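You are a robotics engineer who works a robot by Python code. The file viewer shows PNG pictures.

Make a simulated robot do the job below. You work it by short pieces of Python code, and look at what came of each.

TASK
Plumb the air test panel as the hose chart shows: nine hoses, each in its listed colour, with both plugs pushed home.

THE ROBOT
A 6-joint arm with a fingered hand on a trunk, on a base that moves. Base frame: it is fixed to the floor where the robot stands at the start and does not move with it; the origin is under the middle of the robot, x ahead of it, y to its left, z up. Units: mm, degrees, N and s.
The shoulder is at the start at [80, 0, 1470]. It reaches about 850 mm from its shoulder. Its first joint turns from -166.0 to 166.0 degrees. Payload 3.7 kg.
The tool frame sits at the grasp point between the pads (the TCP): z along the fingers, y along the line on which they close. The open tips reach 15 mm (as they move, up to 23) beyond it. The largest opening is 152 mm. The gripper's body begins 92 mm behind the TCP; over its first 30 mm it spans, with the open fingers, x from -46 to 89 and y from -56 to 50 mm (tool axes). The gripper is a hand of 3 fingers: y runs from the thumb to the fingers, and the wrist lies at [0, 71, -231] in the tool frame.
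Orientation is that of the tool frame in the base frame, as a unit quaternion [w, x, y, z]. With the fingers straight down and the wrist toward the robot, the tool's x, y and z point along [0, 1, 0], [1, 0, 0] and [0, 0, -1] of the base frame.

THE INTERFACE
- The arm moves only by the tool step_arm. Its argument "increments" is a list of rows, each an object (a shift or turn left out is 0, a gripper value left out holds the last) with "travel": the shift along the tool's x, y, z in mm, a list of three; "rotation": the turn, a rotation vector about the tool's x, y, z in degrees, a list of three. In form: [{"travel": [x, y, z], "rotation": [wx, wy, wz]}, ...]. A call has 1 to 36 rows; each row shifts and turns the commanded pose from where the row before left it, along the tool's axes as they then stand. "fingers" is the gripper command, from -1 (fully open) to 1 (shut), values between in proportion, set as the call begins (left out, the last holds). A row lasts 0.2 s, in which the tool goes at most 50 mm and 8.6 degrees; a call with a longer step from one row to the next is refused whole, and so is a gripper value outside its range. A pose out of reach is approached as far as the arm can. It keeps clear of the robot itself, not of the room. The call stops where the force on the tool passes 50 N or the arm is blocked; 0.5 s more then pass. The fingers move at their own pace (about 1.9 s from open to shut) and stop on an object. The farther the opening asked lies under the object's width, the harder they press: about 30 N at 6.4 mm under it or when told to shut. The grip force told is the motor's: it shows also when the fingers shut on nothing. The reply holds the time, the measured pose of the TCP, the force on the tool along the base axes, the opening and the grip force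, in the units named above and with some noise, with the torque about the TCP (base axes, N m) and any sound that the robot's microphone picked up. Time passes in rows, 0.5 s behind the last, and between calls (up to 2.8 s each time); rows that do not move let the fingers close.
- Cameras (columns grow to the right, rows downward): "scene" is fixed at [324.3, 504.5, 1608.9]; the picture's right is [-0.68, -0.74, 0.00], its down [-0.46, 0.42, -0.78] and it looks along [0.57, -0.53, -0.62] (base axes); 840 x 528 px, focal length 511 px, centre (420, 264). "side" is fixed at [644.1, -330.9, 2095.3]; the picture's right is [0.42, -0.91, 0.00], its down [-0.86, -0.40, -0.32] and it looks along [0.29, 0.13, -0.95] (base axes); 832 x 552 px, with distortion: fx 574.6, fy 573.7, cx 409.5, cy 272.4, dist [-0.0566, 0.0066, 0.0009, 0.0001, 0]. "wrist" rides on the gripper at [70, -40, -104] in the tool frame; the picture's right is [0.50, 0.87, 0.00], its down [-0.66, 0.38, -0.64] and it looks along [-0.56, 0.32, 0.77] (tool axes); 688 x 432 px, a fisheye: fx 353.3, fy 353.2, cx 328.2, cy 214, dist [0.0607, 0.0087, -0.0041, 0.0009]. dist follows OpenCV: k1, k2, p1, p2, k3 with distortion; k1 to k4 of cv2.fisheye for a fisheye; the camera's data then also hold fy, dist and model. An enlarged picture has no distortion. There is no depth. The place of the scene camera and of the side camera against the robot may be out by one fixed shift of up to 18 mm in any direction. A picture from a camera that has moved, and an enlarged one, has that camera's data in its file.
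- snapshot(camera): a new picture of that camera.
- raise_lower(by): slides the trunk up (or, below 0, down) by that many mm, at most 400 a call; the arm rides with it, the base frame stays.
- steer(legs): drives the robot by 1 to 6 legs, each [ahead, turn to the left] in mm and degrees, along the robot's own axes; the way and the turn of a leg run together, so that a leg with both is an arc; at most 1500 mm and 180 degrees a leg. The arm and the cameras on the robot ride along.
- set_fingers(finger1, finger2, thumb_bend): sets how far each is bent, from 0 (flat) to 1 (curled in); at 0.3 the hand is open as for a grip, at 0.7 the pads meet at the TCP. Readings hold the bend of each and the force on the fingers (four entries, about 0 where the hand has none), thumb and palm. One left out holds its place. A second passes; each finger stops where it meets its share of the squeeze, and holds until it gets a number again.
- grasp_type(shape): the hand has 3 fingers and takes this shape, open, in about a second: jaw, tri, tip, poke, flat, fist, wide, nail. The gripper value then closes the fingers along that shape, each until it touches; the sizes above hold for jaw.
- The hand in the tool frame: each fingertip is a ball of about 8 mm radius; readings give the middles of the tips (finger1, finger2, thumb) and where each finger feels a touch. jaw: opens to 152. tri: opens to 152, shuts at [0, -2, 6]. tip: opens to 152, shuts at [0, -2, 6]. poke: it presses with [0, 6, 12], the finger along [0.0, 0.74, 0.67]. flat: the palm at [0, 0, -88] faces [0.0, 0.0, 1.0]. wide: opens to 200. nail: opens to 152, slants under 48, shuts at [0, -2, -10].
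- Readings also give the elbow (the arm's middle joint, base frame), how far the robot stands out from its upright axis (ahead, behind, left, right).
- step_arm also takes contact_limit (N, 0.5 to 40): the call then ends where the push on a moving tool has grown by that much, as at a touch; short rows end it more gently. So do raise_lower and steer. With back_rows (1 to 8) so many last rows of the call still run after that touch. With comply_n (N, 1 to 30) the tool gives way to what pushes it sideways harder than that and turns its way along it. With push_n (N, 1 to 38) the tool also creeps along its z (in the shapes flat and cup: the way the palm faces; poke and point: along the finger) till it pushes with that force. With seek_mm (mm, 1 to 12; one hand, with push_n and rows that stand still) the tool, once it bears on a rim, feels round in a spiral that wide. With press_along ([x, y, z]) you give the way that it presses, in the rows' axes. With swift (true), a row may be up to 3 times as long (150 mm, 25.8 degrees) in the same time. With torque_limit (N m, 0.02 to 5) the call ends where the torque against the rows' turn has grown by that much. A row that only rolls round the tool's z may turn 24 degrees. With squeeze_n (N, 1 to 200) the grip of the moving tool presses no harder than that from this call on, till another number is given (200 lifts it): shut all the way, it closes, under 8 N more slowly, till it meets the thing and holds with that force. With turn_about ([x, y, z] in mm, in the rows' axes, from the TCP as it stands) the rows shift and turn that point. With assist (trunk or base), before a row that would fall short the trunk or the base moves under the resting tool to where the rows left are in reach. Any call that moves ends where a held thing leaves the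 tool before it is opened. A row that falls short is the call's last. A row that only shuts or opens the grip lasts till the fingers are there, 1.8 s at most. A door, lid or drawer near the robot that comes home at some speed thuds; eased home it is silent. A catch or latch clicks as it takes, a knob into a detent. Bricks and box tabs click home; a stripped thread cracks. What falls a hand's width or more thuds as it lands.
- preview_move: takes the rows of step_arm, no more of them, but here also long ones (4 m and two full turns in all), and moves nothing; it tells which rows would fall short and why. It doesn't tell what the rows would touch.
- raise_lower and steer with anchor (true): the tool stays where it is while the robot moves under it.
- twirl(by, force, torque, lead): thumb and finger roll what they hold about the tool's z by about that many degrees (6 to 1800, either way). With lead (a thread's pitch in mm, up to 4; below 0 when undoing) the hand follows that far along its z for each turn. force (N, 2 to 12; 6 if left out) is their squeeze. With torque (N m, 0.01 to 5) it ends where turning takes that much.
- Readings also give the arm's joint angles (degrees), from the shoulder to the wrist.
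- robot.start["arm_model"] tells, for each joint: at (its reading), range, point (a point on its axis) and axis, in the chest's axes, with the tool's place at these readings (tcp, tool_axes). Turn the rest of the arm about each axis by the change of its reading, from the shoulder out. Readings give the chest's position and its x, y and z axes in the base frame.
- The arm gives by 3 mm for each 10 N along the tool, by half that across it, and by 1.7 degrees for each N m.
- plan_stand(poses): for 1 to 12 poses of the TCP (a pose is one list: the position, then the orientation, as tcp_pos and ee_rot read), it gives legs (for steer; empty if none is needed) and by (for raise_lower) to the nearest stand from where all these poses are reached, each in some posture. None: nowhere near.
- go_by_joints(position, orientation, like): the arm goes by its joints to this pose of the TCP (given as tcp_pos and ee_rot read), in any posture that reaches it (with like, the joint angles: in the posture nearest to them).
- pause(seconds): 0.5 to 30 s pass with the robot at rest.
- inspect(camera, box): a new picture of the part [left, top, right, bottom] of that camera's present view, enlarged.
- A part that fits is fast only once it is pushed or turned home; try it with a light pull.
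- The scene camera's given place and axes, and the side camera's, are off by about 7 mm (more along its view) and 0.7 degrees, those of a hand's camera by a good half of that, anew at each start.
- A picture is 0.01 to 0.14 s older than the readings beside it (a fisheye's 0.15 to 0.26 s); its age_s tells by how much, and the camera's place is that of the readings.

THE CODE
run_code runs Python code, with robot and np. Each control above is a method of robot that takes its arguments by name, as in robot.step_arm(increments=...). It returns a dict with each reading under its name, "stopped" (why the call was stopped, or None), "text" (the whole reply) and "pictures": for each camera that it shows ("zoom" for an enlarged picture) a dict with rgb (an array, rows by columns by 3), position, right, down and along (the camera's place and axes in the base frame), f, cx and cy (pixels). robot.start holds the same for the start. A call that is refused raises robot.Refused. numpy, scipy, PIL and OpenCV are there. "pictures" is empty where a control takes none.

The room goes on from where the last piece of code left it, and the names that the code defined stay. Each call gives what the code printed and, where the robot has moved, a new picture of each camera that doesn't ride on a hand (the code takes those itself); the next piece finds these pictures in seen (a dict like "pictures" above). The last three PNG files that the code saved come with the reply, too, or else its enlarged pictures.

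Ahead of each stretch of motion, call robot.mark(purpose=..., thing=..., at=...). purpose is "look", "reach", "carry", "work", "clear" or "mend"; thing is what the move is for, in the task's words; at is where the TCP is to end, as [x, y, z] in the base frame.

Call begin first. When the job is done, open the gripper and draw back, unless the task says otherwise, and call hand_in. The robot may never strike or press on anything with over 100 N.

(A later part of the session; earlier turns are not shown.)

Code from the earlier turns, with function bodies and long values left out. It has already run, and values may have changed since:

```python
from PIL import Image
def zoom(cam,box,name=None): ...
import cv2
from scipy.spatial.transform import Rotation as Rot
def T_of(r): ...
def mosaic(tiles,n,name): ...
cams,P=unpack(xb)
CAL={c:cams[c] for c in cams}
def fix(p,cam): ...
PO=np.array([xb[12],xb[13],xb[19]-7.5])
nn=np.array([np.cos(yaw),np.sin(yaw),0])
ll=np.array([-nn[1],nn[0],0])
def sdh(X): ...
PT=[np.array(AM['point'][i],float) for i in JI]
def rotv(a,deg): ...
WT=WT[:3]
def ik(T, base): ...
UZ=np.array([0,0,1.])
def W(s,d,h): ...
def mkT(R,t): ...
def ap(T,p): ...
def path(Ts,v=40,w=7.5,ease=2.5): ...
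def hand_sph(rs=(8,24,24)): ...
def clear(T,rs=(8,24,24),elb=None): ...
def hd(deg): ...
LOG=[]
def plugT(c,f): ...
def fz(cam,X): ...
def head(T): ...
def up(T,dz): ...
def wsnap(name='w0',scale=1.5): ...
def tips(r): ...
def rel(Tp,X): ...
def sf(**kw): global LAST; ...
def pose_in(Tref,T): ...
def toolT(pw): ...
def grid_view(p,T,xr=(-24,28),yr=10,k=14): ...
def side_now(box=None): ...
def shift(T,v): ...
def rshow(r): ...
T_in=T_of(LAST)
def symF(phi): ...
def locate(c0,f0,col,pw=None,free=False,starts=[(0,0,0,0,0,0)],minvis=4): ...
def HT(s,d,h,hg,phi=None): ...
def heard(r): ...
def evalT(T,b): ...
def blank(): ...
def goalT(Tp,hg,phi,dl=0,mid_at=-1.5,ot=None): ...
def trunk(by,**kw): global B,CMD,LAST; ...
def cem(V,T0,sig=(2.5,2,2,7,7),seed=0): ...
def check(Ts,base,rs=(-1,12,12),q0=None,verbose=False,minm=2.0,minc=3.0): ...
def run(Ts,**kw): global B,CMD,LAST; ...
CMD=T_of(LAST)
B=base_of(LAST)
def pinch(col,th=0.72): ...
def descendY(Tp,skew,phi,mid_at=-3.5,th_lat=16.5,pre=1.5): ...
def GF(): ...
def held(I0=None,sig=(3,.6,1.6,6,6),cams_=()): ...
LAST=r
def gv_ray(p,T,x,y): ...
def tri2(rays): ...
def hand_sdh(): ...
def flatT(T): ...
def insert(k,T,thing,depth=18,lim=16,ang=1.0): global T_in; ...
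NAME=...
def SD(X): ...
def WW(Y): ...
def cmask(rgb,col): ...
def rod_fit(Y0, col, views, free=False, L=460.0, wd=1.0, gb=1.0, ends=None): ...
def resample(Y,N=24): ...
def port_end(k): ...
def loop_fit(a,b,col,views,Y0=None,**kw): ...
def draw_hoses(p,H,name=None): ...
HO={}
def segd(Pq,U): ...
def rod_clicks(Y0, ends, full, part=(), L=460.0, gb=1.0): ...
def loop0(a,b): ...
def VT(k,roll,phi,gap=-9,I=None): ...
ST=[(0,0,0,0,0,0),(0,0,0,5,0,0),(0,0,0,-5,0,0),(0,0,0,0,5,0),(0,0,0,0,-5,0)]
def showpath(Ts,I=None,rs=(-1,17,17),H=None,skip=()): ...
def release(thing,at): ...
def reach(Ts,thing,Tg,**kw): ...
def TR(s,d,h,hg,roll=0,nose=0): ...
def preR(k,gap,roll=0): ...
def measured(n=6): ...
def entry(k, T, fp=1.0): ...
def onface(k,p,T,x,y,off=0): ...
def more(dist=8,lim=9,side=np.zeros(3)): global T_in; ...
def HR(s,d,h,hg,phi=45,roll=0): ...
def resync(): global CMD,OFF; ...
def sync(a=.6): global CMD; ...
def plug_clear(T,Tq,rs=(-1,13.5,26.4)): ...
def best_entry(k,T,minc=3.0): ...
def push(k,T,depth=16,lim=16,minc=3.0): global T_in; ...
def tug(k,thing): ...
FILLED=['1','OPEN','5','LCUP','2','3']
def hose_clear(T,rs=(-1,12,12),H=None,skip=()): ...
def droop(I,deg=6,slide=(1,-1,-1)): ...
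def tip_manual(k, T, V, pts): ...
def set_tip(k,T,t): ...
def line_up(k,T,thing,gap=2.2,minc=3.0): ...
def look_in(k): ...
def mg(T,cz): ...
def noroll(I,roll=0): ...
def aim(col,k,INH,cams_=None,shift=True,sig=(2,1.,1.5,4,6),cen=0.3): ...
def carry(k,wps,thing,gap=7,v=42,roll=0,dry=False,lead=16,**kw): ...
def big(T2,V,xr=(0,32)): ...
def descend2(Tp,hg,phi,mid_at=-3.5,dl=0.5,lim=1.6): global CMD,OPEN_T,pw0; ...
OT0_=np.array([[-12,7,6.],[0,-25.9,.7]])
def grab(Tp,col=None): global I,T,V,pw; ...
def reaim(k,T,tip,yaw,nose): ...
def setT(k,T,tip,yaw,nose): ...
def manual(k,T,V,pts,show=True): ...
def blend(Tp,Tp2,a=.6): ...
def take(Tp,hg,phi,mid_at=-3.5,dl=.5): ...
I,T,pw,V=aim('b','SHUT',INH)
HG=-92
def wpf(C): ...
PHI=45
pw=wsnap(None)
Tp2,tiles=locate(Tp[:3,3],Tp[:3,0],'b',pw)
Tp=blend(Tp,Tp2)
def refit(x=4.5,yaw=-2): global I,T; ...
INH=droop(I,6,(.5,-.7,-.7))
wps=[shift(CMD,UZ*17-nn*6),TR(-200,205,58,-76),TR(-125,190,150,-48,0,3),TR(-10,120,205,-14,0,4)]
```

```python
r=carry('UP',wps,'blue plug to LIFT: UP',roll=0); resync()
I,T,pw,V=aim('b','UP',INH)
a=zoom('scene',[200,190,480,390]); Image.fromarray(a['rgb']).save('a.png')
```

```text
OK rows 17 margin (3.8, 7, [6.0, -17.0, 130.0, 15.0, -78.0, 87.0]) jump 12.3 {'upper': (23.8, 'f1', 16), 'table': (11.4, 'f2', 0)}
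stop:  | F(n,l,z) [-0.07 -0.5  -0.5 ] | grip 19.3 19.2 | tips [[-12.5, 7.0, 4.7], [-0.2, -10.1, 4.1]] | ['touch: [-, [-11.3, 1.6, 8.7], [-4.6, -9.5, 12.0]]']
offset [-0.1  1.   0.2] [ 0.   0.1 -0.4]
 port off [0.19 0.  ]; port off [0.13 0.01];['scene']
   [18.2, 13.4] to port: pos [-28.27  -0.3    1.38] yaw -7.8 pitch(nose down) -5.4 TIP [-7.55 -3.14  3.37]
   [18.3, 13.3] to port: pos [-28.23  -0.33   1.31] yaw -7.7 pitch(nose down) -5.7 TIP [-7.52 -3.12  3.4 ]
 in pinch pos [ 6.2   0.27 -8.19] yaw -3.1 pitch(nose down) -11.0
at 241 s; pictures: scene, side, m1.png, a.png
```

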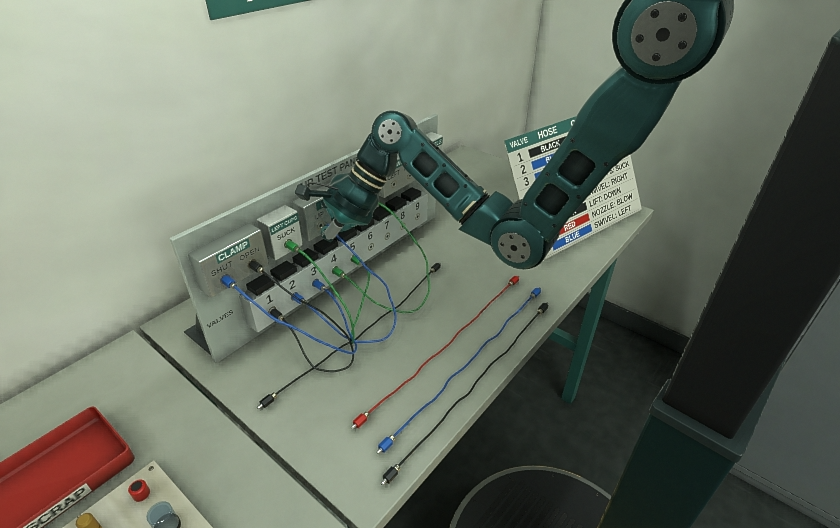

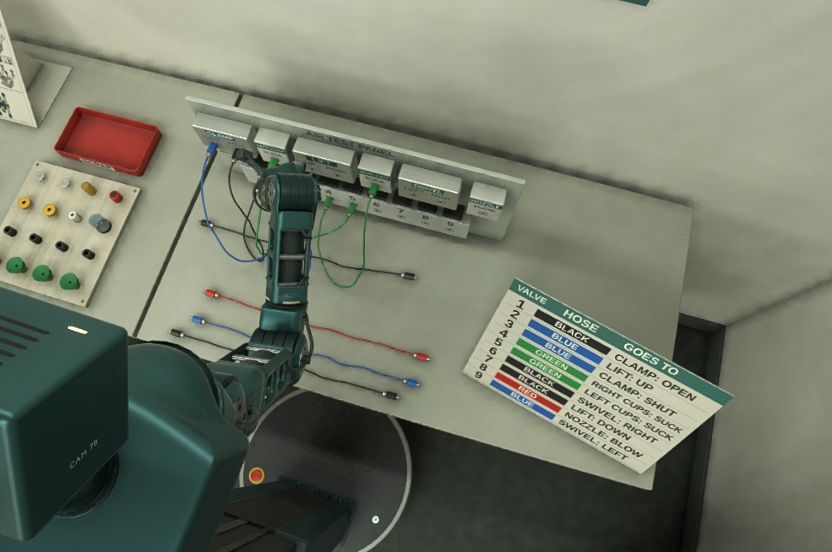

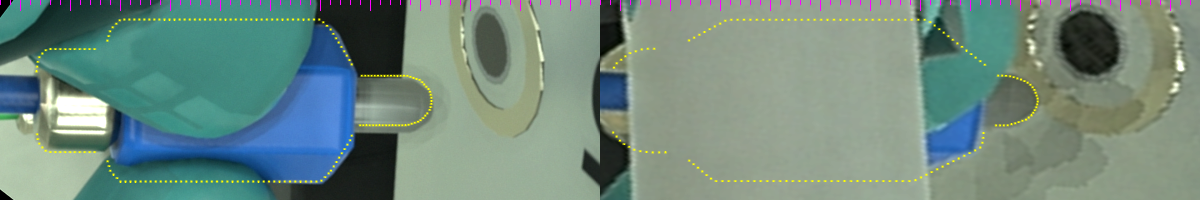

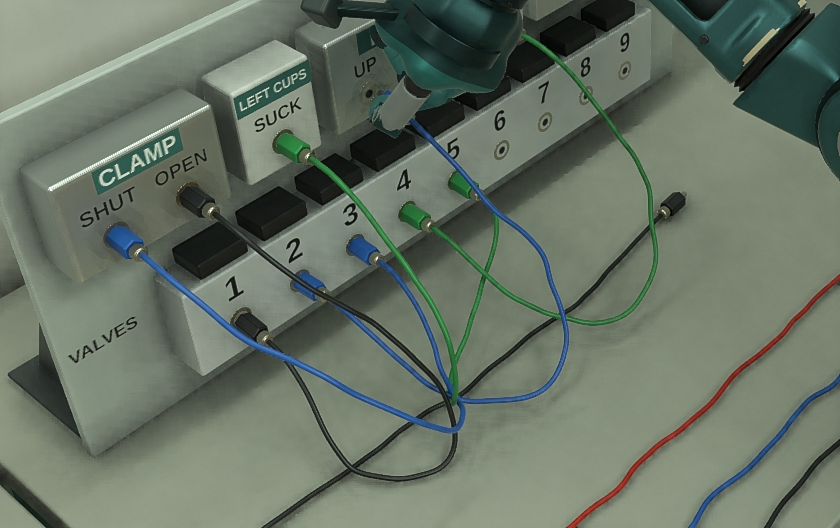

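```python
def vis_T(cam,Tt,Xp,skip=('f2',)):
    S,N=hand_sph((-1,12,12)); X=ap(Tt,S[:,:3]); rad=S[:,3]; r=ik(Tt,B); w=ap(Tt,WT); elb=r[0][2]
    X=np.vstack([X,[w+(elb-w)*t for t in(.25,.5,.75,1)]]); rad=np.r_[rad,48,50,55,62]; N=N+['fore']*4
    o=CAL[cam][1]; d=np.array(Xp)-o; L=np.linalg.norm(d); d/=L; t=np.clip((X-o)@d,0,L)
    g=np.linalg.norm(X-o-np.outer(t,d),axis=1)-rad; g=[(round(float(a),1),n) for a,n in zip(g,N) if n not in skip]; return min(g)
INH=I.copy()
fn=best_entry('UP',T)
def rolled(Tq,k,deg): Rr=Rot.from_rotvec(np.radians(deg)*nn).as_matrix(); return mkT(Rr,P[k]-Rr@P[k])@Tq
for ro in(0,-10,-15,-20,-25,-30,15,30):
    Tq=rolled(fn(-3)@fn.E,'UP',ro); print(ro,vis_T('side',Tq,P['UP']-5*nn),vis_T('scene',Tq,P['UP']-5*nn),mg(Tq,B[3]),min((v,k) for k,v in clear(rolled(fn(9.5)@fn.E,'UP',ro),(-1,12,12)).items()))
blank()
```

```text
pitch err 6.1 yaw err 7.3 side shift 0.6
fp 0.8 ((4.1, 'f1'), 'upper') margin 8.9 {}
0 (-35.2, 'wrist') (4.6, 'th') 8 ((4.1, 'f1'), 'upper')
-10 (-5.7, 'wrist') (3.7, 'th') 6 ((3.5, 'f1'), 'upper')
-15 (13.7, 'wrist') (3.7, 'th') 5 ((2.8, 'f1'), 'upper')
-20 (23.3, 'f1') (-0.9, 'palm') 4 ((1.9, 'f1'), 'upper')
-25 (25.1, 'th') (-8.2, 'palm') 3 ((1.2, 'f1'), 'upper')
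-30 (25.8, 'th') (-7.3, 'palm') 3 ((0.8, 'f1'), 'upper')
15 (-9.1, 'palm') (5.6, 'th') 12 ((2.9, 'f1'), 'upper')
30 (-2.2, 'palm') (6.3, 'th') 16 ((0.9, 'f1'), 'upper')
at 241 s; pictures: none.png
```

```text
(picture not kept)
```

```python
def line_up2(k,T,thing,fp,ro=0,gap=3):
    fn=entry(k,T,fp); Te=rolled(fn(-gap),k,ro); Ts=path([CMD,Te],v=3.5,w=5,ease=0); assert check([t@fn.E for t in Ts],B,(-1,12,12))
    robot.mark(purpose='work',thing='push %s home in %s'%(thing,NAME.get(k,'valve '+k)),at=[float(a) for a in (rolled(fn(9),k,ro)@fn.E)[:3,3]])
    r=run(Ts+Ts[-1:]); rshow(r)
line_up2('UP',T,'the blue plug',.6,-14)
I,T,pw,V=aim('b','UP',INH,cams_=['side','scene'])
```

```text
pitch err 6.1 yaw err 7.3 side shift 1.1
OK rows 4 margin (6.4, 3, [-16.0, 21.0, 102.0, 20.0, -109.0, 64.0]) jump 2.9 {'upper': (15.5, 'f1', 3)}
stop:  | F(n,l,z) [0.15 0.38 0.1 ] | grip 19.3 19.3 | tips [[-12.5, 7.0, 4.7], [-0.2, -10.1, 4.1]] | ['touch: [-, [-10.9, 2.0, 8.5], [-5.0, -8.7, 11.0]]']
 port off [-0.3   1.11]; port off [0.44 1.06]; port off [-0.12  0.04];['side', 'scene']
   [15.4, 17.1, 13.5] to port: pos [-19.54  -1.34  -0.72] yaw 1.3 pitch(nose down) -7.3 r TIP [ 1.29 -0.88  1.95]
   [15.4, 17.3, 13.6] to port: pos [-19.48  -1.3   -0.65] yaw 1.0 pitch(nose down) -7.0 r TIP [ 1.36 -0.93  1.93]
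 in pinch pos [10.18  0.38 -8.34] yaw -3.4 pitch(nose down) -15.8
at 243 s; pictures: scene, side, m1.png
```

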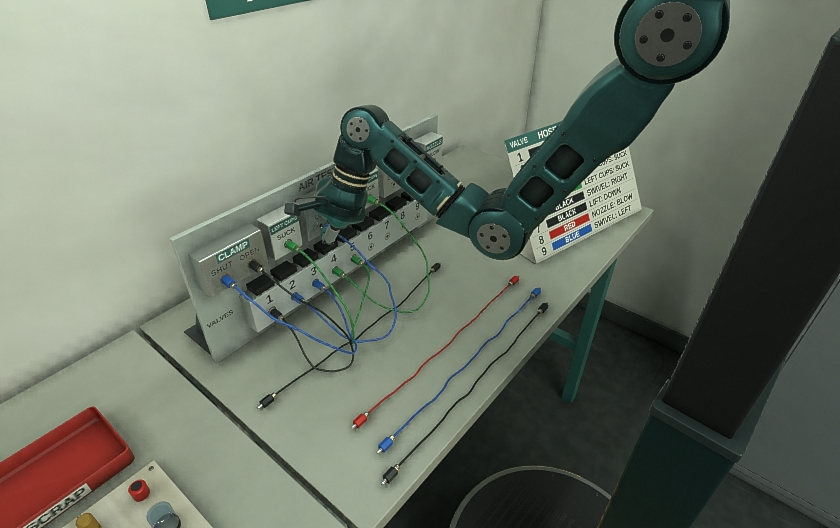

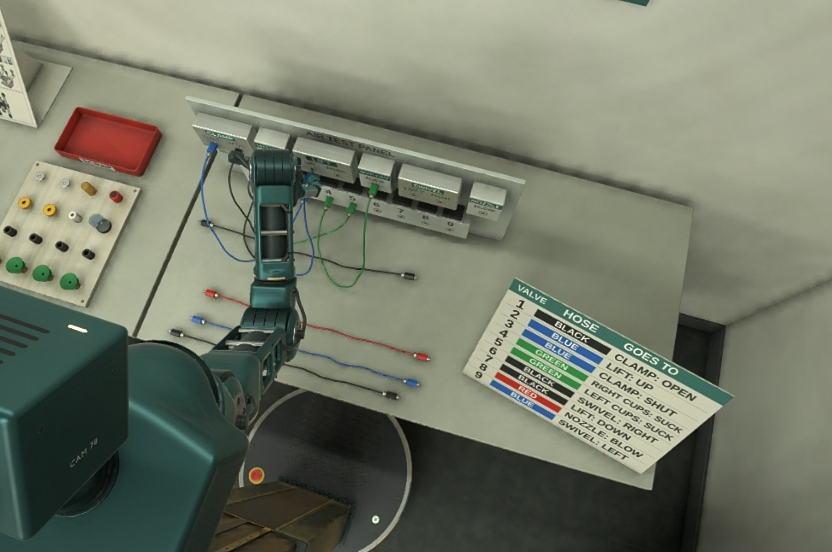

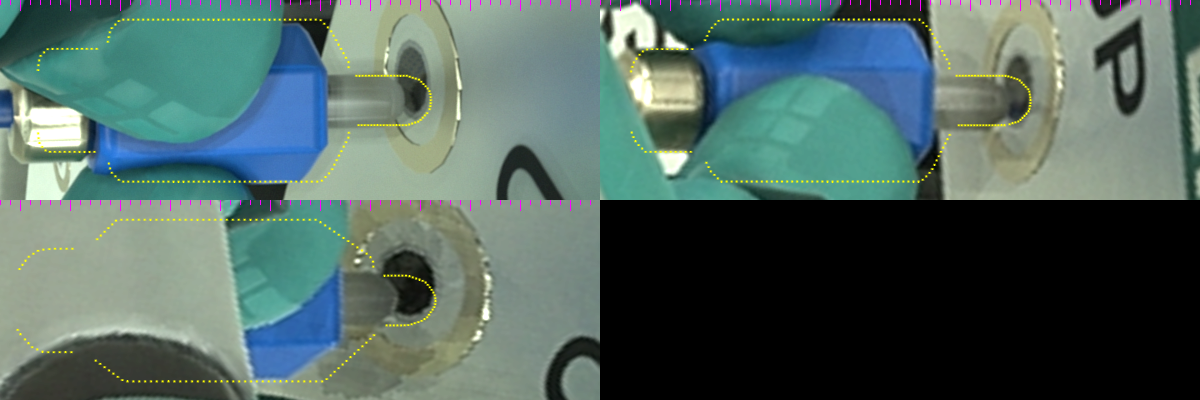

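```python
T2=manual('UP',T,V,[(403,102,412,80),(406,98,419,83),(398,100,409,83)])
print(pose_in(plugT(P['UP'],nn),T2))
Image.fromarray(np.hstack([grid_view(p,T2,xr=(-22,32),yr=11,k=9) for p in V])).save('m1.png')
```

```text
tip [-1.26 -1.7   0.88] [0.47, 0.61, 0.34]
pos [-22.24  -1.88   0.05] yaw 0.5 pitch(nose down) -2.3 roll -14.0
at 243 s; pictures: m1.png
```

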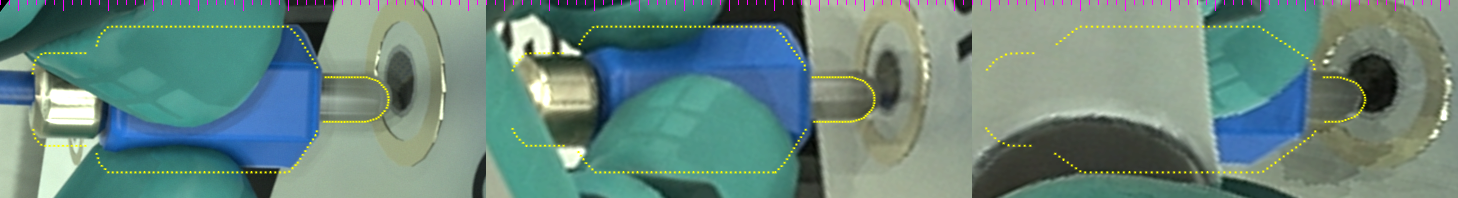

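```python
def push(k,T,depth=17,lim=19,minc=2.0,g=1.8):
    global T_in
    fn=best_entry(k,T,minc); gap=-(ap(T,[21,0,0])-P[k])@nn; Tb=T_of(LAST)
    Ts=path([CMD,fn(-g)],v=2.5,w=3,ease=0)+[fn(a) for a in [-1.0,.6]+list(np.linspace(2.4,depth,int(np.ceil((depth-2.4)/2.2))+1)) if a<=depth]
    r=run(Ts,contact_limit=lim); rshow(r); T_in=T_of(r); print('f1 force',r['finger forces'][0],'tip depth by TCP',round((T_in[:3,3]-Tb[:3,3])@nn-gap,1))
    return bool(heard(r))
T3=setT('UP',T2,[-1.4,-1.75,.9],-1.0,3.0)
ok=push('UP',T3); print(ok)
if ok: tug('UP','the blue plug')
look_in('UP')
```

```text
pitch err 2.8 yaw err 1.5 side shift 0.0
fp 1 ((2.4, 'f1'), 'upper') margin 3.1 {}
stop:  | F(n,l,z) [-12.93   0.72   2.8 ] | grip 18.9 18.8 | tips [[-12.5, 7.0, 4.7], [-0.2, -10.1, 4.1]] | ['touch: [-, [-11.4, 1.9, 7.7], [-5.0, -8.5, 12.4]]']
f1 force 0.0 tip depth by TCP 9.5
False
at 245 s; pictures: scene, side, m1.png
```

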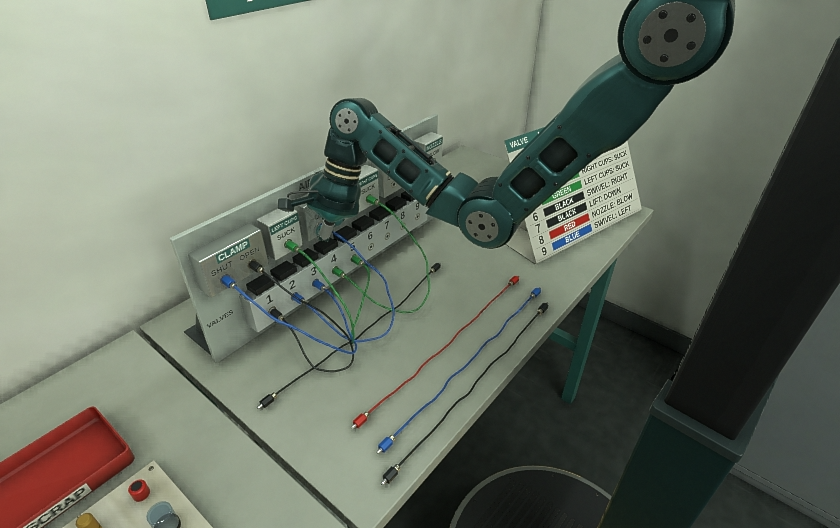

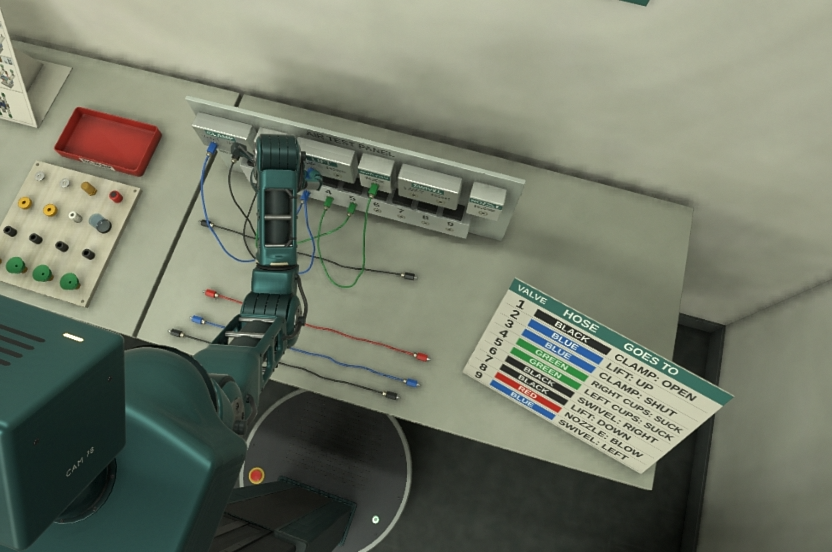

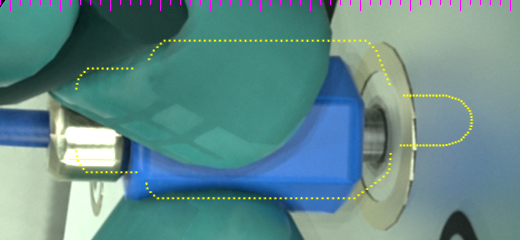

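```python
def contact_h(r):
    f=np.array(r['ft_force']); m=np.array(r['moment'])*1000; return (np.cross(f,m)/(f@f)+np.array(r['tcp_pos']))
for r_ in LOG:
    if np.array(r_['ft_force'])@nn<-9: print(r_['time_s'],sdh(contact_h(r_)).round(1),round(np.array(r_['ft_force'])@nn,1),heard(r_))
print(clear(T_of(LAST),(-1,12,12)),LAST['joint angles'])
Image.fromarray(fz('side',P['UP']+UZ*25)['rgb']).save('a.png')
```

```text
30.1 [224.8  11.4  75.5] -11.5 ['heard: snap']
49.5 [238.8  17.5 200.1] -10.0 []
50.7 [236.2  15.2 201.9] -15.1 ['heard: snap']
113.7 [ 5.2 13.5 72.9] -10.3 ['heard: snap']
130.3 [159.5  11.6 202.7] -10.7 ['heard: snap']
147.9 [168.1  10.8  88.2] -11.2 ['heard: snap']
165.2 [108.4  13.3  80.6] -10.0 ['heard: snap']
181.7 [55.4 13.6 80.5] -17.8 ['heard: snap']
211.5 [-56.6   8.6 202.2] -12.3 ['heard: snap']
227.5 [292.2  13.6 204.1] -13.0 ['heard: snap']
245.3 [ 80.5  17.7 205.2] -12.9 []
{'manif': (82.2, 'f2'), 'solen': (64.6, 'f2'), 'upper': (3.1, 'f1'), 'plate': (39.0, 'f1'), 'table': (200.5, 'th'), 'chart': (403.8, 'f2')} [-15.2, 26.0, 0.0, 94.7, 21.1, -110.3, 63.0]
at 245 s; pictures: a.png
```

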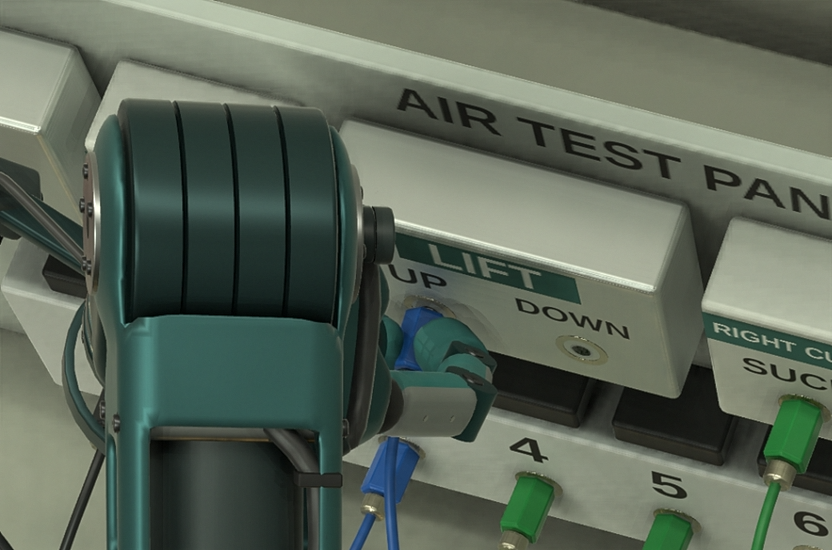

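```python
ok=more(6,9); print(ok,sdh(contact_h(LAST)))
if ok: tug('UP','the blue plug')
look_in('UP')
```

```text
stop:  | F(n,l,z) [-17.07  -0.01   2.4 ] | grip 19.0 18.7 | tips [[-12.5, 7.0, 4.7], [-0.2, -10.1, 4.1]] | ['touch: [[29.8, 15.6, -30.8], [-10.8, 2.9, 7.4], [-5.2, -8.1, 12.7]]', 'heard: snap']
went 4.0 f1 0.4
True [ 77.6   12.81 204.99]
pull 4.7 N, moved -2.0 []
holds True
at 247 s; pictures: scene, side, m1.png
```

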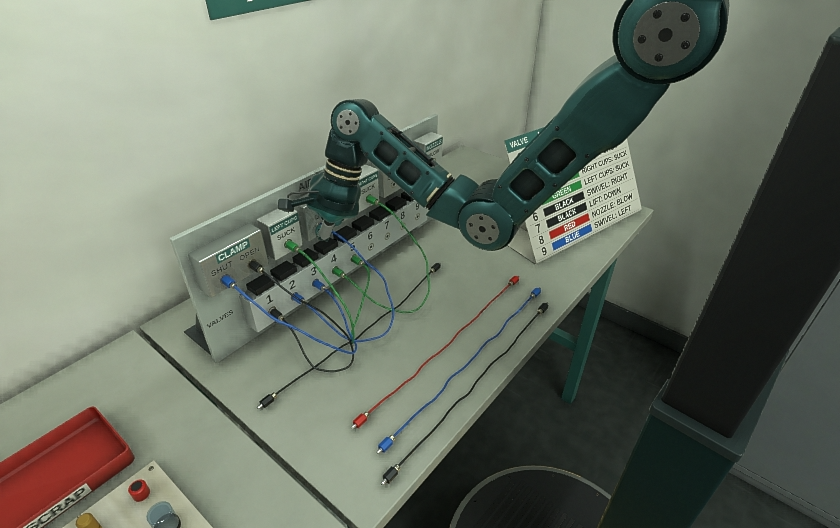

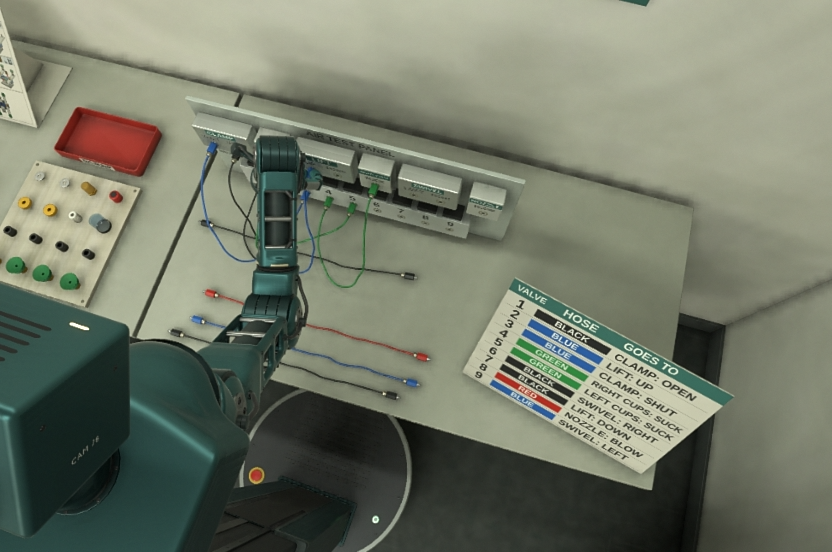

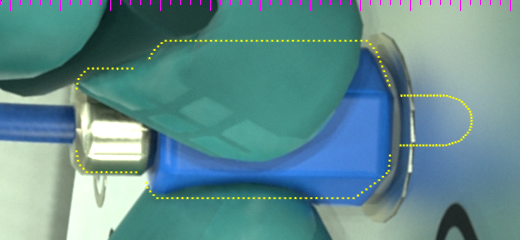

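```python
FILLED.append('UP')
print('base',sdh(np.array([B[0],B[1],PO[2]])),'heading in panel terms',head(plugT(np.zeros(3),[np.cos(np.radians(B[2])),np.sin(np.radians(B[2])),0])),PT[1])
def pk(s,d,h_,sk,phi=46): return goalT(plugT(W(s,d,7),hd(h_)),h_+sk,phi,ot=OT0_)
POSES={'v6':[VT('6',r_,39) for r_ in(45,55)],'v7':[VT('7',r_,39) for r_ in(25,35)],'v8':[VT('8',r_,39) for r_ in(0,15)],'v9':[VT('9',r_,39) for r_ in(0,15)],
'DOWN':[VT('DOWN',r_,39,5) for r_ in(0,-14)],'LEFT':[VT('LEFT',r_,39,5) for r_ in(15,0,-20)],'RIGHT':[VT('RIGHT',r_,39,5) for r_ in(15,0,-20)],'BLOW':[VT('BLOW',r_,39,5) for r_ in(15,0,-20)],
'k2R':[pk(-159,107,-85,30)],'k2L':[pk(325,114,90,-36)],'rR':[pk(-237,276,-90,s_) for s_ in(-15,0,10)],'b1R':[pk(-231,333,-90,s_) for s_ in(-15,0,10)],'k1R':[pk(-196,372,-90,s_) for s_ in(-15,0,10)],
'rL':[pk(200,245,105,s_) for s_ in(-15,-30)],'b1L':[pk(140,260,115,s_) for s_ in(-15,-30)],'k1L':[pk(230,310,120,s_) for s_ in(-15,-30)],'rL0':[pk(258,269,90,-25)],'b1L0':[pk(262,335,90,-25)],'k1L0':[pk(298,376,90,-25)]}
def mgb(T,b):
    r=ik(T,b)
    if not r: return -99
    q,m,_=r[0]; return int(min(m,q[2]-15))
def table(bx,by,bh,czs=(1380,1410,1440,1475)):
    return {k:[max(mgb(T_,(bx,by,bh,cz)) for T_ in v) for cz in czs] for k,v in POSES.items()}
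for back,lat in((0,0),(70,0),(130,0),(70,-120),(130,-120),(70,-220)):
    xy=np.array([B[0],B[1],0])-nn*back+ll*lat; t=table(xy[0],xy[1],B[2]); print(back,lat,' '.join('%s:%s'%(k,','.join(str(a) if a>-99 else 'x' for a in v)) for k,v in t.items()))
blank()
```

```text
base [-31.58 591.23   0.  ] heading in panel terms -2.3756366708476184 [80.   0.   0.1]
0 0 v6:10,11,14,x v7:7,10,14,19 v8:6,11,16,22 v9:5,10,15,21 DOWN:-3,1,5,11 LEFT:-7,-5,-2,3 RIGHT:-9,-7,-3,2 BLOW:-11,-7,-2,3 k2R:16,16,17,18 k2L:26,32,36,17 rR:6,6,6,8 b1R:-3,-3,-2,0 k1R:-11,-11,-9,-7 rL:-1,3,8,15 b1L:-13,-7,-1,5 k1L:-5,0,5,12 rL0:13,17,18,19 b1L0:8,8,9,10 k1L0:8,8,8,10
70 0 v6:x,x,x,x v7:16,21,x,x v8:15,20,26,22 v9:16,21,21,x DOWN:3,7,11,17 LEFT:0,2,5,10 RIGHT:-1,1,4,10 BLOW:0,3,9,12 k2R:28,28,29,31 k2L:28,9,x,x rR:17,17,18,18 b1R:7,7,8,9 k1R:0,0,1,2 rL:0,4,10,18 b1L:-10,-4,1,11 k1L:-5,0,5,13 rL0:11,16,21,28 b1L0:13,18,19,20 k1L0:16,16,17,18
130 0 v6:x,x,x,x v7:x,x,x,x v8:20,x,x,x v9:x,x,x,x DOWN:11,15,19,24 LEFT:8,11,14,20 RIGHT:8,12,15,20 BLOW:11,13,18,25 k2R:38,39,40,30 k2L:x,x,x,x rR:26,23,22,23 b1R:17,17,18,16 k1R:10,10,11,9 rL:3,9,16,8 b1L:-4,4,9,x k1L:-3,2,12,20 rL0:11,17,23,31 b1L0:11,16,21,28 k1L0:16,21,25,26
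70 -120 v6:27,20,x,x v7:24,27,31,17 v8:19,24,29,36 v9:17,22,27,34 DOWN:11,16,20,26 LEFT:6,9,12,16 RIGHT:2,5,8,12 BLOW:0,1,4,10 k2R:28,29,29,31 k2L:x,x,x,x rR:11,11,12,9 b1R:3,2,3,2 k1R:0,-2,-1,3 rL:12,18,24,22 b1L:0,6,12,21 k1L:7,13,19,22 rL0:24,30,36,28 b1L0:26,31,32,34 k1L0:31,31,32,35
130 -120 v6:x,x,x,x v7:21,x,x,x v8:28,31,19,x v9:27,24,5,x DOWN:19,23,28,33 LEFT:12,15,19,23 RIGHT:9,13,16,20 BLOW:7,11,15,20 k2R:39,40,41,29 k2L:x,x,x,x rR:21,20,17,19 b1R:12,12,12,10 k1R:8,6,4,5 rL:17,24,x,x b1L:8,12,13,x k1L:11,18,x,x rL0:26,32,18,x b1L0:25,30,36,29 k1L0:29,35,40,31
70 -220 v6:39,27,x,x v7:34,37,39,25 v8:27,31,36,43 v9:23,27,32,39 DOWN:20,25,29,35 LEFT:13,16,20,24 RIGHT:9,12,15,20 BLOW:3,6,9,13 k2R:34,35,35,30 k2L:x,x,x,x rR:12,8,4,4 b1R:3,0,4,9 k1R:3,7,12,17 rL:26,22,x,x b1L:12,19,21,x k1L:22,13,x,x rL0:34,20,x,x b1L0:38,41,29,x k1L0:43,36,23,x
at 247 s; pictures: none.png
```

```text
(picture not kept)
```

```python
Tk2R,t3=locate(W(-160,106,7),hd(-85),'k',starts=ST); Tp=flatT(Tk2R)
va=fix(zoom('scene',[280,180,520,360]),'scene'); vb=side_now([250,150,490,310]); draw_hoses(va,[HO['4']],'a'); draw_hoses(vb,[HO['4']],'b')
B3=(B[0],B[1],B[2],1432)
for phi in(40,46):
  for sk in(-35,-20,0,20,30,40):
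    G=goalT(Tp,head(Tp)+sk,phi,mid_at=-3,ot=OT0_); print(phi,sk,evalT(G,B3),hose_clear(G,(-1,14,26),{'4':HO['4']})['4'])
for ro in(35,45,55,65): Tq=VT('6',ro,39); print(ro,[mg(Tq,cz) for cz in(1400,1415,1432)],hose_clear(Tq,H={'4':HO['4']})['4'],hose_clear(VT('6',ro,39,10),H={'4':HO['4']})['4'],clear(Tq,(-1,12,12))['manif'])
```

```text
plug at [-159.44  107.09    7.  ] heading -84.8 roll,pitch [6.17 1.43] ['side', 'scene'] [97, 72] [0.08, 0.21]
40 -35 (-5, (13.4, 'cam'), 'manif') (-28, 'flange', 393)
40 -20 (11, (15.8, 'cam'), 'manif') (-34, 'flange', 373)
40 0 (25, (26.2, 'cam'), 'manif') (-39, 'palm', 340)
40 20 (20, (44.0, 'cam'), 'manif') (-30, 'palm', 320)
40 30 (19, (55.0, 'cam'), 'manif') (-17, 'palm', 313)
40 40 (18, (67.0, 'cam'), 'manif') (-10, 'palm', 300)
46 -35 (-6, (6.2, 'cam'), 'manif') (-11, 'flange', 393)
46 -20 (6, (11.5, 'cam'), 'manif') (-18, 'flange', 366)
46 0 (25, (26.5, 'cam'), 'manif') (-30, 'palm', 333)
46 20 (18, (48.7, 'cam'), 'manif') (-33, 'palm', 313)
46 30 (16, (61.7, 'cam'), 'manif') (-20, 'palm', 306)
46 40 (15, (75.5, 'cam'), 'manif') (-13, 'palm', 306)
35 [12, 14, 15] (-1, 'palm', 386) (-7, 'th', 373) (4.6, 'f1')
45 [11, 12, 13] (12, 'th', 380) (0, 'th', 366) (1.8, 'f1')
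55 [8, None, None] (21, 'th', 380) (7, 'th', 366) (1.7, 'f1')
65 [None, None, None] (28, 'th', 380) (14, 'th', 366) (1.7, 'f1')
at 247 s; pictures: a.png, b.png
```

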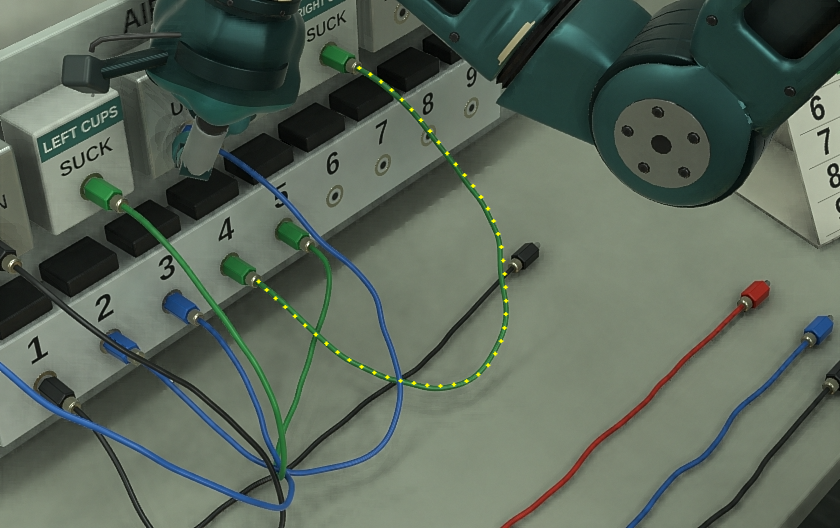

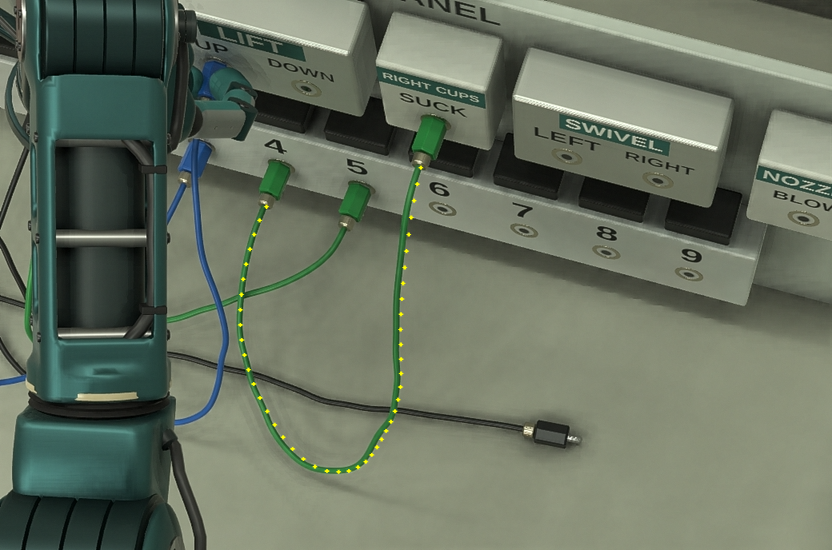

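```python
HO={'4':HO['4']}
HG=head(Tp)+22; Tg=goalT(Tp,HG,49,mid_at=-2.5,dl=-.5,ot=OT0_); C=T_of(LAST); G_=C@symF(45)
def wpf(C): return [C,shift(C,-nn*18+G_[:3,2]*13),HT(20,80,232,-10,47),HT(-120,115,210,-35,50),HT(-215,120,135,-55,49)]
Ts=path(wpf(C),v=45,w=7.5); showpath(Ts); print(check(Ts,B,(-1,17,17)))
Bs=B; B=(B[0],B[1],B[2],B[3]-40)
Ts2=path([up(wpf(C)[-1],-40),HT(-205,112,48,-61,49),up(Tg,14)],v=30,w=7.5); showpath(Ts2); print(check(Ts2,B,(-1,17,17))); B=Bs; blank()
```

```text
[ 80.  23. 212.] 5 m 3 ((9.7, 'f1'), 'upper') {'PUP': (2, 'f2')}
[ 78.  42. 223.] 4 m 1 ((32.8, 'f2'), 'upper') {}
[ 65.  56. 227.] 1 m 5 ((47.9, 'f2'), 'upper') {}
[ 49.  67. 230.] -3 m 10 ((59.4, 'f2'), 'upper') {}
[ 29.  76. 232.] -8 m 16 ((70.3, 'f2'), 'upper') {}
[ -3.  88. 231.] -15 m 19 ((83.1, 'f2'), 'upper') {}
[-43.  99. 227.] -22 m 17 ((92.9, 'th'), 'upper') {}
[-84. 109. 219.] -29 m 16 ((100.6, 'th'), 'upper') {}
[-124.  116.  209.] -36 m 14 ((103.9, 'th'), 'upper') {}
[-160.  119.  189.] -43 m 14 ((102.8, 'th'), 'upper') {}
[-192.  121.  161.] -50 m 15 ((85.7, 'cam'), 'upper') {}
[-209.  120.  142.] -54 m 16 ((76.8, 'cam'), 'upper') {}
[-215.  120.  135.] -55 m 16 ((74.3, 'cam'), 'upper') {}
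NOT OK rows 13 margin (1.5, 1, [-16.0, 21.0, 106.0, 22.0, -113.0, 66.0]) jump 8.1 {'upper': (9.7, 'f1', 0)}
False
[-215.  119.   90.] -56 m 16 ((72.0, 'cam'), 'upper') {}
[-213.  116.   73.] -58 m 16 ((63.9, 'f2'), 'table') {}
[-205.  112.   48.] -61 m 17 ((38.1, 'f2'), 'table') {'4': (9, 'palm', 326)}
[-183.  111.   32.] -62 m 17 ((22.0, 'f2'), 'table') {'4': (-15, 'palm', 320)}
[-167.  111.   27.] -63 m 17 ((17.1, 'f2'), 'table') {'4': (-23, 'palm', 313)}
[-162.  112.   26.] -63 m 17 ((16.0, 'f2'), 'table') {'4': (-23, 'palm', 313)}
OK rows 6 margin (16.6, 0, [17.0, -4.0, 109.0, 15.0, -66.0, 80.0]) jump 7.8 {'table': (16.0, 'f2', 5)}
True
at 247 s; pictures: none.png
```

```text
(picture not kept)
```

```python
print(sdh(G_[:3,3]),np.degrees(np.arcsin(G_[2,0])))
def wpf(C): return [C,HR(79,41,222,4,39,-11),HT(20,80,232,-10,47),HT(-120,115,210,-35,50),HT(-215,120,135,-55,49)]
Ts=path(wpf(C),v=45,w=7.5); assert check(Ts,B,(-1,17,17),minm=3)
robot.mark(purpose='clear',thing='let go of the blue plug in LIFT: UP',at=[float(a) for a in wpf(C)[1][:3,3]])
r=sf(finger2=0.672,thumb_bend=0.572); rshow(r); sync()
Ts=path(wpf(CMD.copy()),v=45,w=7.5); PHI=49
reach(Ts,'right plug of a black hose, for valve 6',Tg)
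r=trunk(-40); resync()
Ts2=path([CMD,HT(-205,112,48,-61,49),up(Tg,14)],v=30,w=7.5); assert check(Ts2,B,(-1,17,17))
r=run(Ts2+Ts2[-1:]); rshow(r); resync()
pw=wsnap(None)
Tp2,tiles=locate(Tp[:3,3],Tp[:3,0],'k',pw); mosaic(tiles+[cv2.resize(pw['rgb'],(478,300))],3,'m1')
print(rel(Tp,tips(LAST))[1:].round(1),LAST['bend'],LAST['joint angles'])
a=zoom('scene',[320,170,540,340]); Image.fromarray(a['rgb']).save('a.png')
```

```text
[ 77.76  16.76 206.25] -12.183063488774405
OK rows 13 margin (5.2, 0, [-15.0, 23.0, 99.0, 21.0, -110.0, 63.0]) jump 8.2 {'upper': (8.2, 'f1', 0)}
stop:  | F(n,l,z) [-0.68 -1.22  0.5 ] | grip 1.3 0.1 | tips [[-13.6, 6.4, 3.5], [-0.4, -30.1, 2.5]] | ['mean force: [1.68, -0.95, 1.47]', 'touch: [-, [-9.2, 2.0, 6.9], -]']
sync [-0.6 -0.3 -0.5] [-0.2 -0.2 -0.5] F [-0.5 -1.3  0.5]
OK rows 13 margin (4.7, 0, [-15.0, 23.0, 100.0, 21.0, -110.0, 64.0]) jump 8.1 {'upper': (9.9, 'f1', 0)}
stop:  | F(n,l,z) [0.15 0.38 0.9 ] | grip 0.0 0.0 | tips [[-11.7, 6.7, 6.9], [0.6, -25.4, 1.1]] | []
offset [-0.   0.9 -0.1] [-0.1  0.1 -0.1]
OK rows 6 margin (16.9, 0, [17.0, -4.0, 109.0, 14.0, -66.0, 80.0]) jump 7.8 {'table': (16.0, 'f2', 5)}
stop:  | F(n,l,z) [-0.96 -0.37  1.1 ] | grip 0.1 0.0 | tips [[-11.7, 6.7, 6.9], [0.6, -25.4, 1.1]] | []
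offset [0.5 1.4 1.2] [ 0.  -0.   0.2]
plug at [-159.25  108.2     6.99] heading -83.6 roll,pitch [-8.24 -3.57] [] [68] [0.11]
[[  6.9 -14.   18.9]
 [-13.3  14.5  18.6]] [1.0, 0.67, 0.58] [1.8, -3.0, 0.0, 94.5, -1.7, -49.7, 104.0]
at 254 s; pictures: scene, side, m1.png, a.png
```

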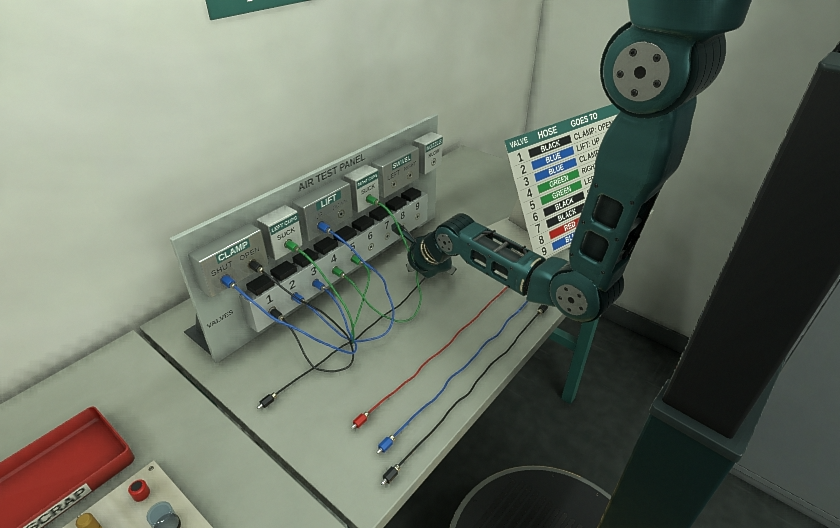

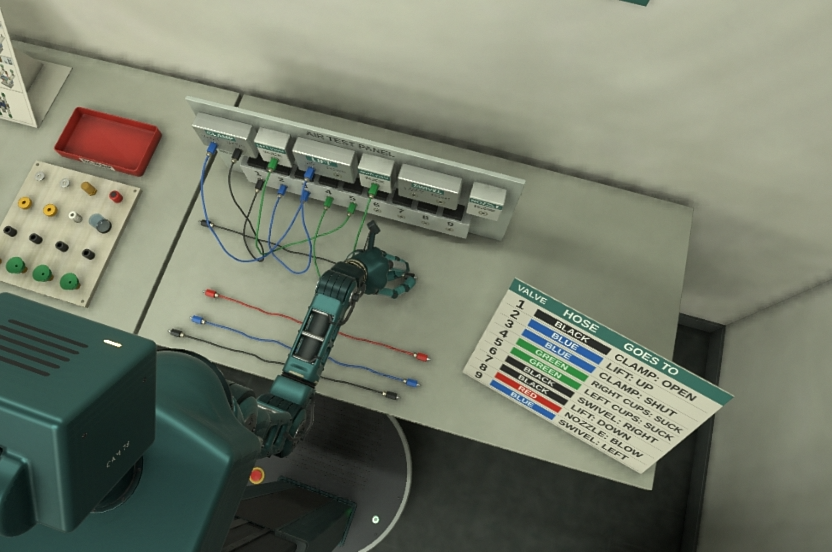

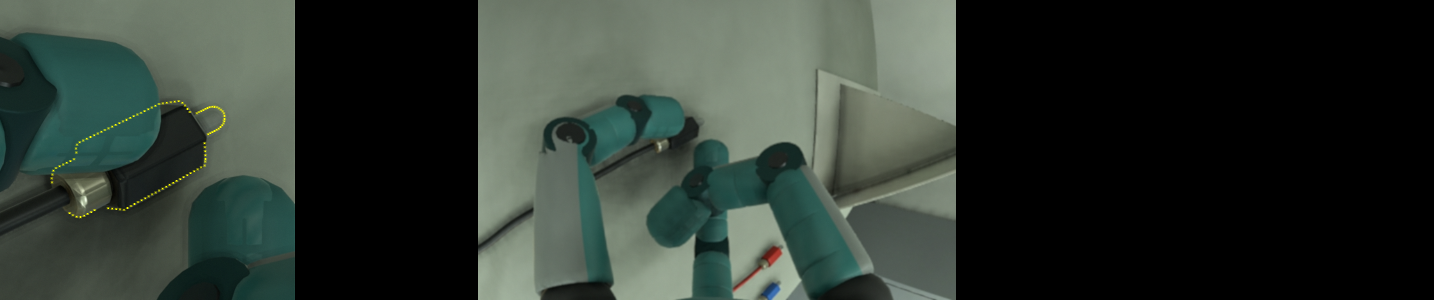

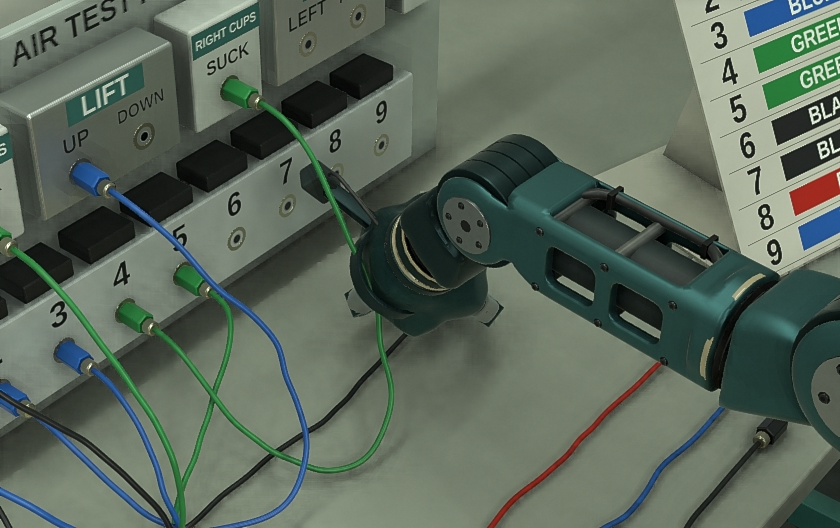

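```python
Tp=blend(Tp,Tp2); HG=head(Tp)+17
take(Tp,HG,PHI,mid_at=-2.5,dl=0)
```

```text
OK rows 6 margin (18.2, 0, [1.0, -2.0, 93.0, -5.0, -49.0, 108.0]) jump 4.4 {'table': (1.2, 'th', 5)}
STOPPED stopped in row 9: the force on the tool changed by as much as was asked; the commanded pose now lies on the row's line, as far along as the tool got
stop: stopped in row 9: the force on the tool changed by as much a | F(n,l,z) [-0.1   1.43  3.4 ] | grip 3.6 0.0 | tips [[-11.7, 6.8, 8.0], [0.0, -25.0, -0.4]] | ['touch: [-, [-16.3, 4.3, 14.1], -]']
tips at plug [[6.7, -14.6, 3.1], [-12.8, 14.3, 4.4]] [1.0, 0.67, 0.58]
stop:  | F(n,l,z) [0.2  1.39 6.7 ] | grip 18.2 19.5 | tips [[-13.4, 7.6, 6.9], [0.4, -10.8, 3.1]] | ['mean force: [0.04, 1.06, 5.3]', 'touch: [-, [-11.9, 4.0, 9.2], [-4.5, -8.1, 10.3]]']
[1.0, 0.65, 0.68] [[  6.2 -16.8   5.5]
 [ -1.6   4.6  10.2]]
held [16.1] pos [-0.07  0.14 -6.75] yaw -7.8 pitch(nose down) 2.7 roll -11.8 | tips [[1.4, -12.8, 4.3], [-1.8, 9.8, 8.9]] | at [-160.07  112.23    8.87] -71.7
at 258 s; pictures: scene, side, m1.png
```

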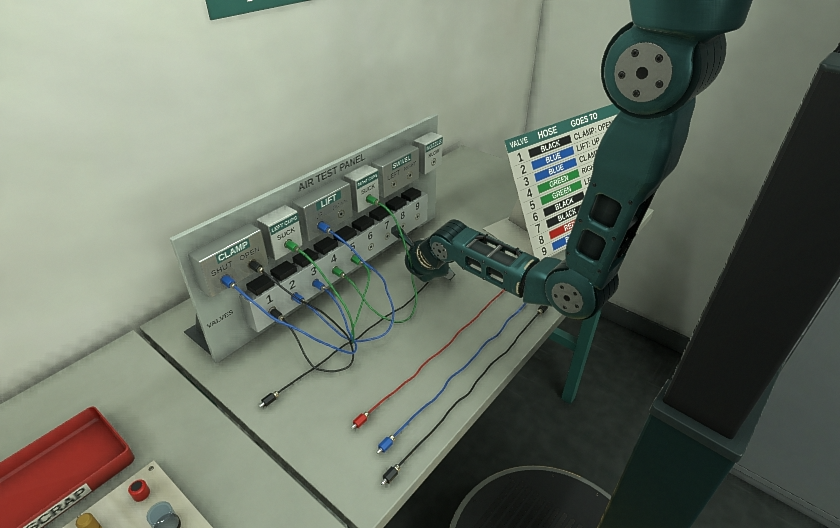

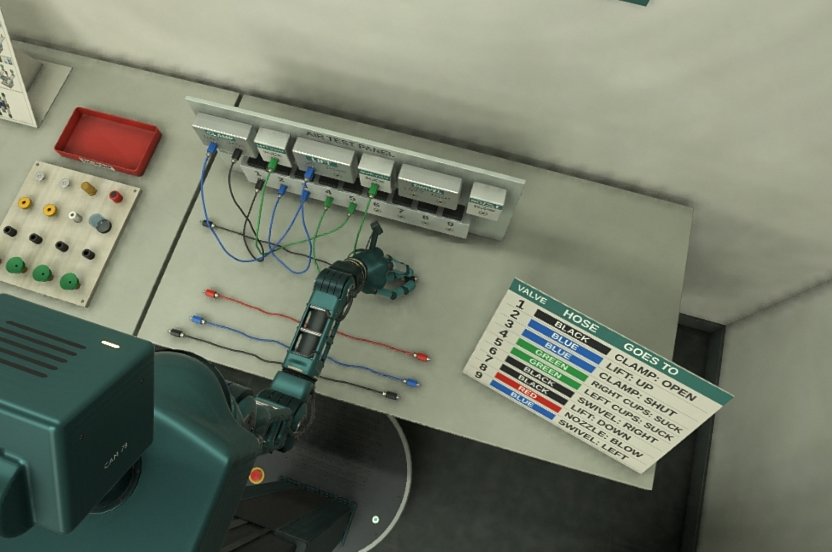

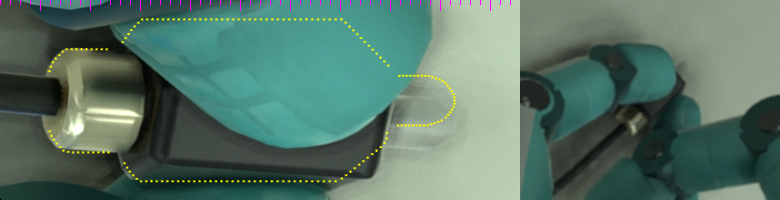

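```python
Tt=toolT(pw); I0=noroll(GF()@mkT(rotv([0,0,1],-13),[0,-1,-6.5]))
R_=[cem(V,Tt@I0,(1.5,.8,1.,4,2),s_) for s_ in(0,1,2)]; T,sc=max(R_,key=lambda a:sum(a[1])); I=np.linalg.inv(Tt)@T
print('held',sc,pose_in(GF(),I),'| sym',pose_in(symF(PHI),I),'| at',sdh(T[:3,3]),round(head(T),1),rel(I,LAST['fingertips'][1:]).round(1)); Image.fromarray(grid_view(V[0],T,k=10)).save('m1.png')
INH=droop(I,6,(.5,-.5,-.5))
for ro in(30,40,45): Tq=preR('6',-9.5,ro); print(ro,mg(Tq,B[3]),clear(Tq,(-1,15,11))['manif'],hose_clear(Tq)['4'])
```

```text
held [16.1] pos [ 0.1  -0.33 -7.17] yaw -7.8 pitch(nose down) 2.5 roll -11.3 | sym pos [ 1.01 -0.77 -6.42] yaw -4.6 pitch(nose down) 3.2 roll 0.0 | at [-160.39  112.5     8.36] -71.7 [[  1.1 -12.4   4.9]
 [ -2.   10.2   9.3]]
30 18 (3.4, 'f2') (-8, 'palm', 366)
40 16 (3.4, 'f2') (4, 'palm', 366)
45 15 (3.4, 'f2') (10, 'palm', 360)
at 258 s; pictures: m1.png
```

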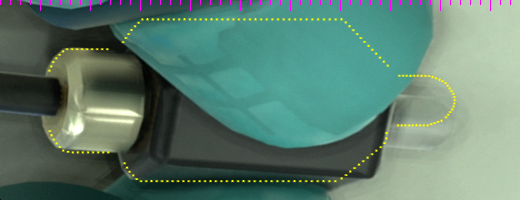

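```python
robot.mark(purpose='mend',thing='grip the black plug anew, the first pinch is weak',at=[float(a) for a in T_of(LAST)[:3,3]])
r=sf(finger2=0.672,thumb_bend=0.575); rshow(r); print(r['bend'])
pw=wsnap(None)
Tp2,tiles=locate(W(-160,111,7),hd(-78),'k',pw,starts=ST); mosaic(tiles+[cv2.resize(pw['rgb'],(478,300))],3,'m1')
print(rel(flatT(Tp2),tips(LAST))[1:].round(1))
```

```text
stop:  | F(n,l,z) [-0.35  0.35  1.7 ] | grip 1.7 0.1 | tips [[-10.4, 7.6, 5.8], [0.5, -30.8, -3.8]] | ['mean force: [-0.18, -0.69, 4.42]', 'touch: [-, [-17.3, 5.4, 11.2], -]']
[1.0, 0.68, 0.52]
plug at [-159.71  109.06    7.8 ] heading -74.9 roll,pitch [ 9.62 -1.48] ['side'] [80, 71] [0.25, 0.1]
[[  3.6 -16.7   4.7]
 [-15.   19.8   3.9]]
at 259 s; pictures: scene, side, m1.png
```

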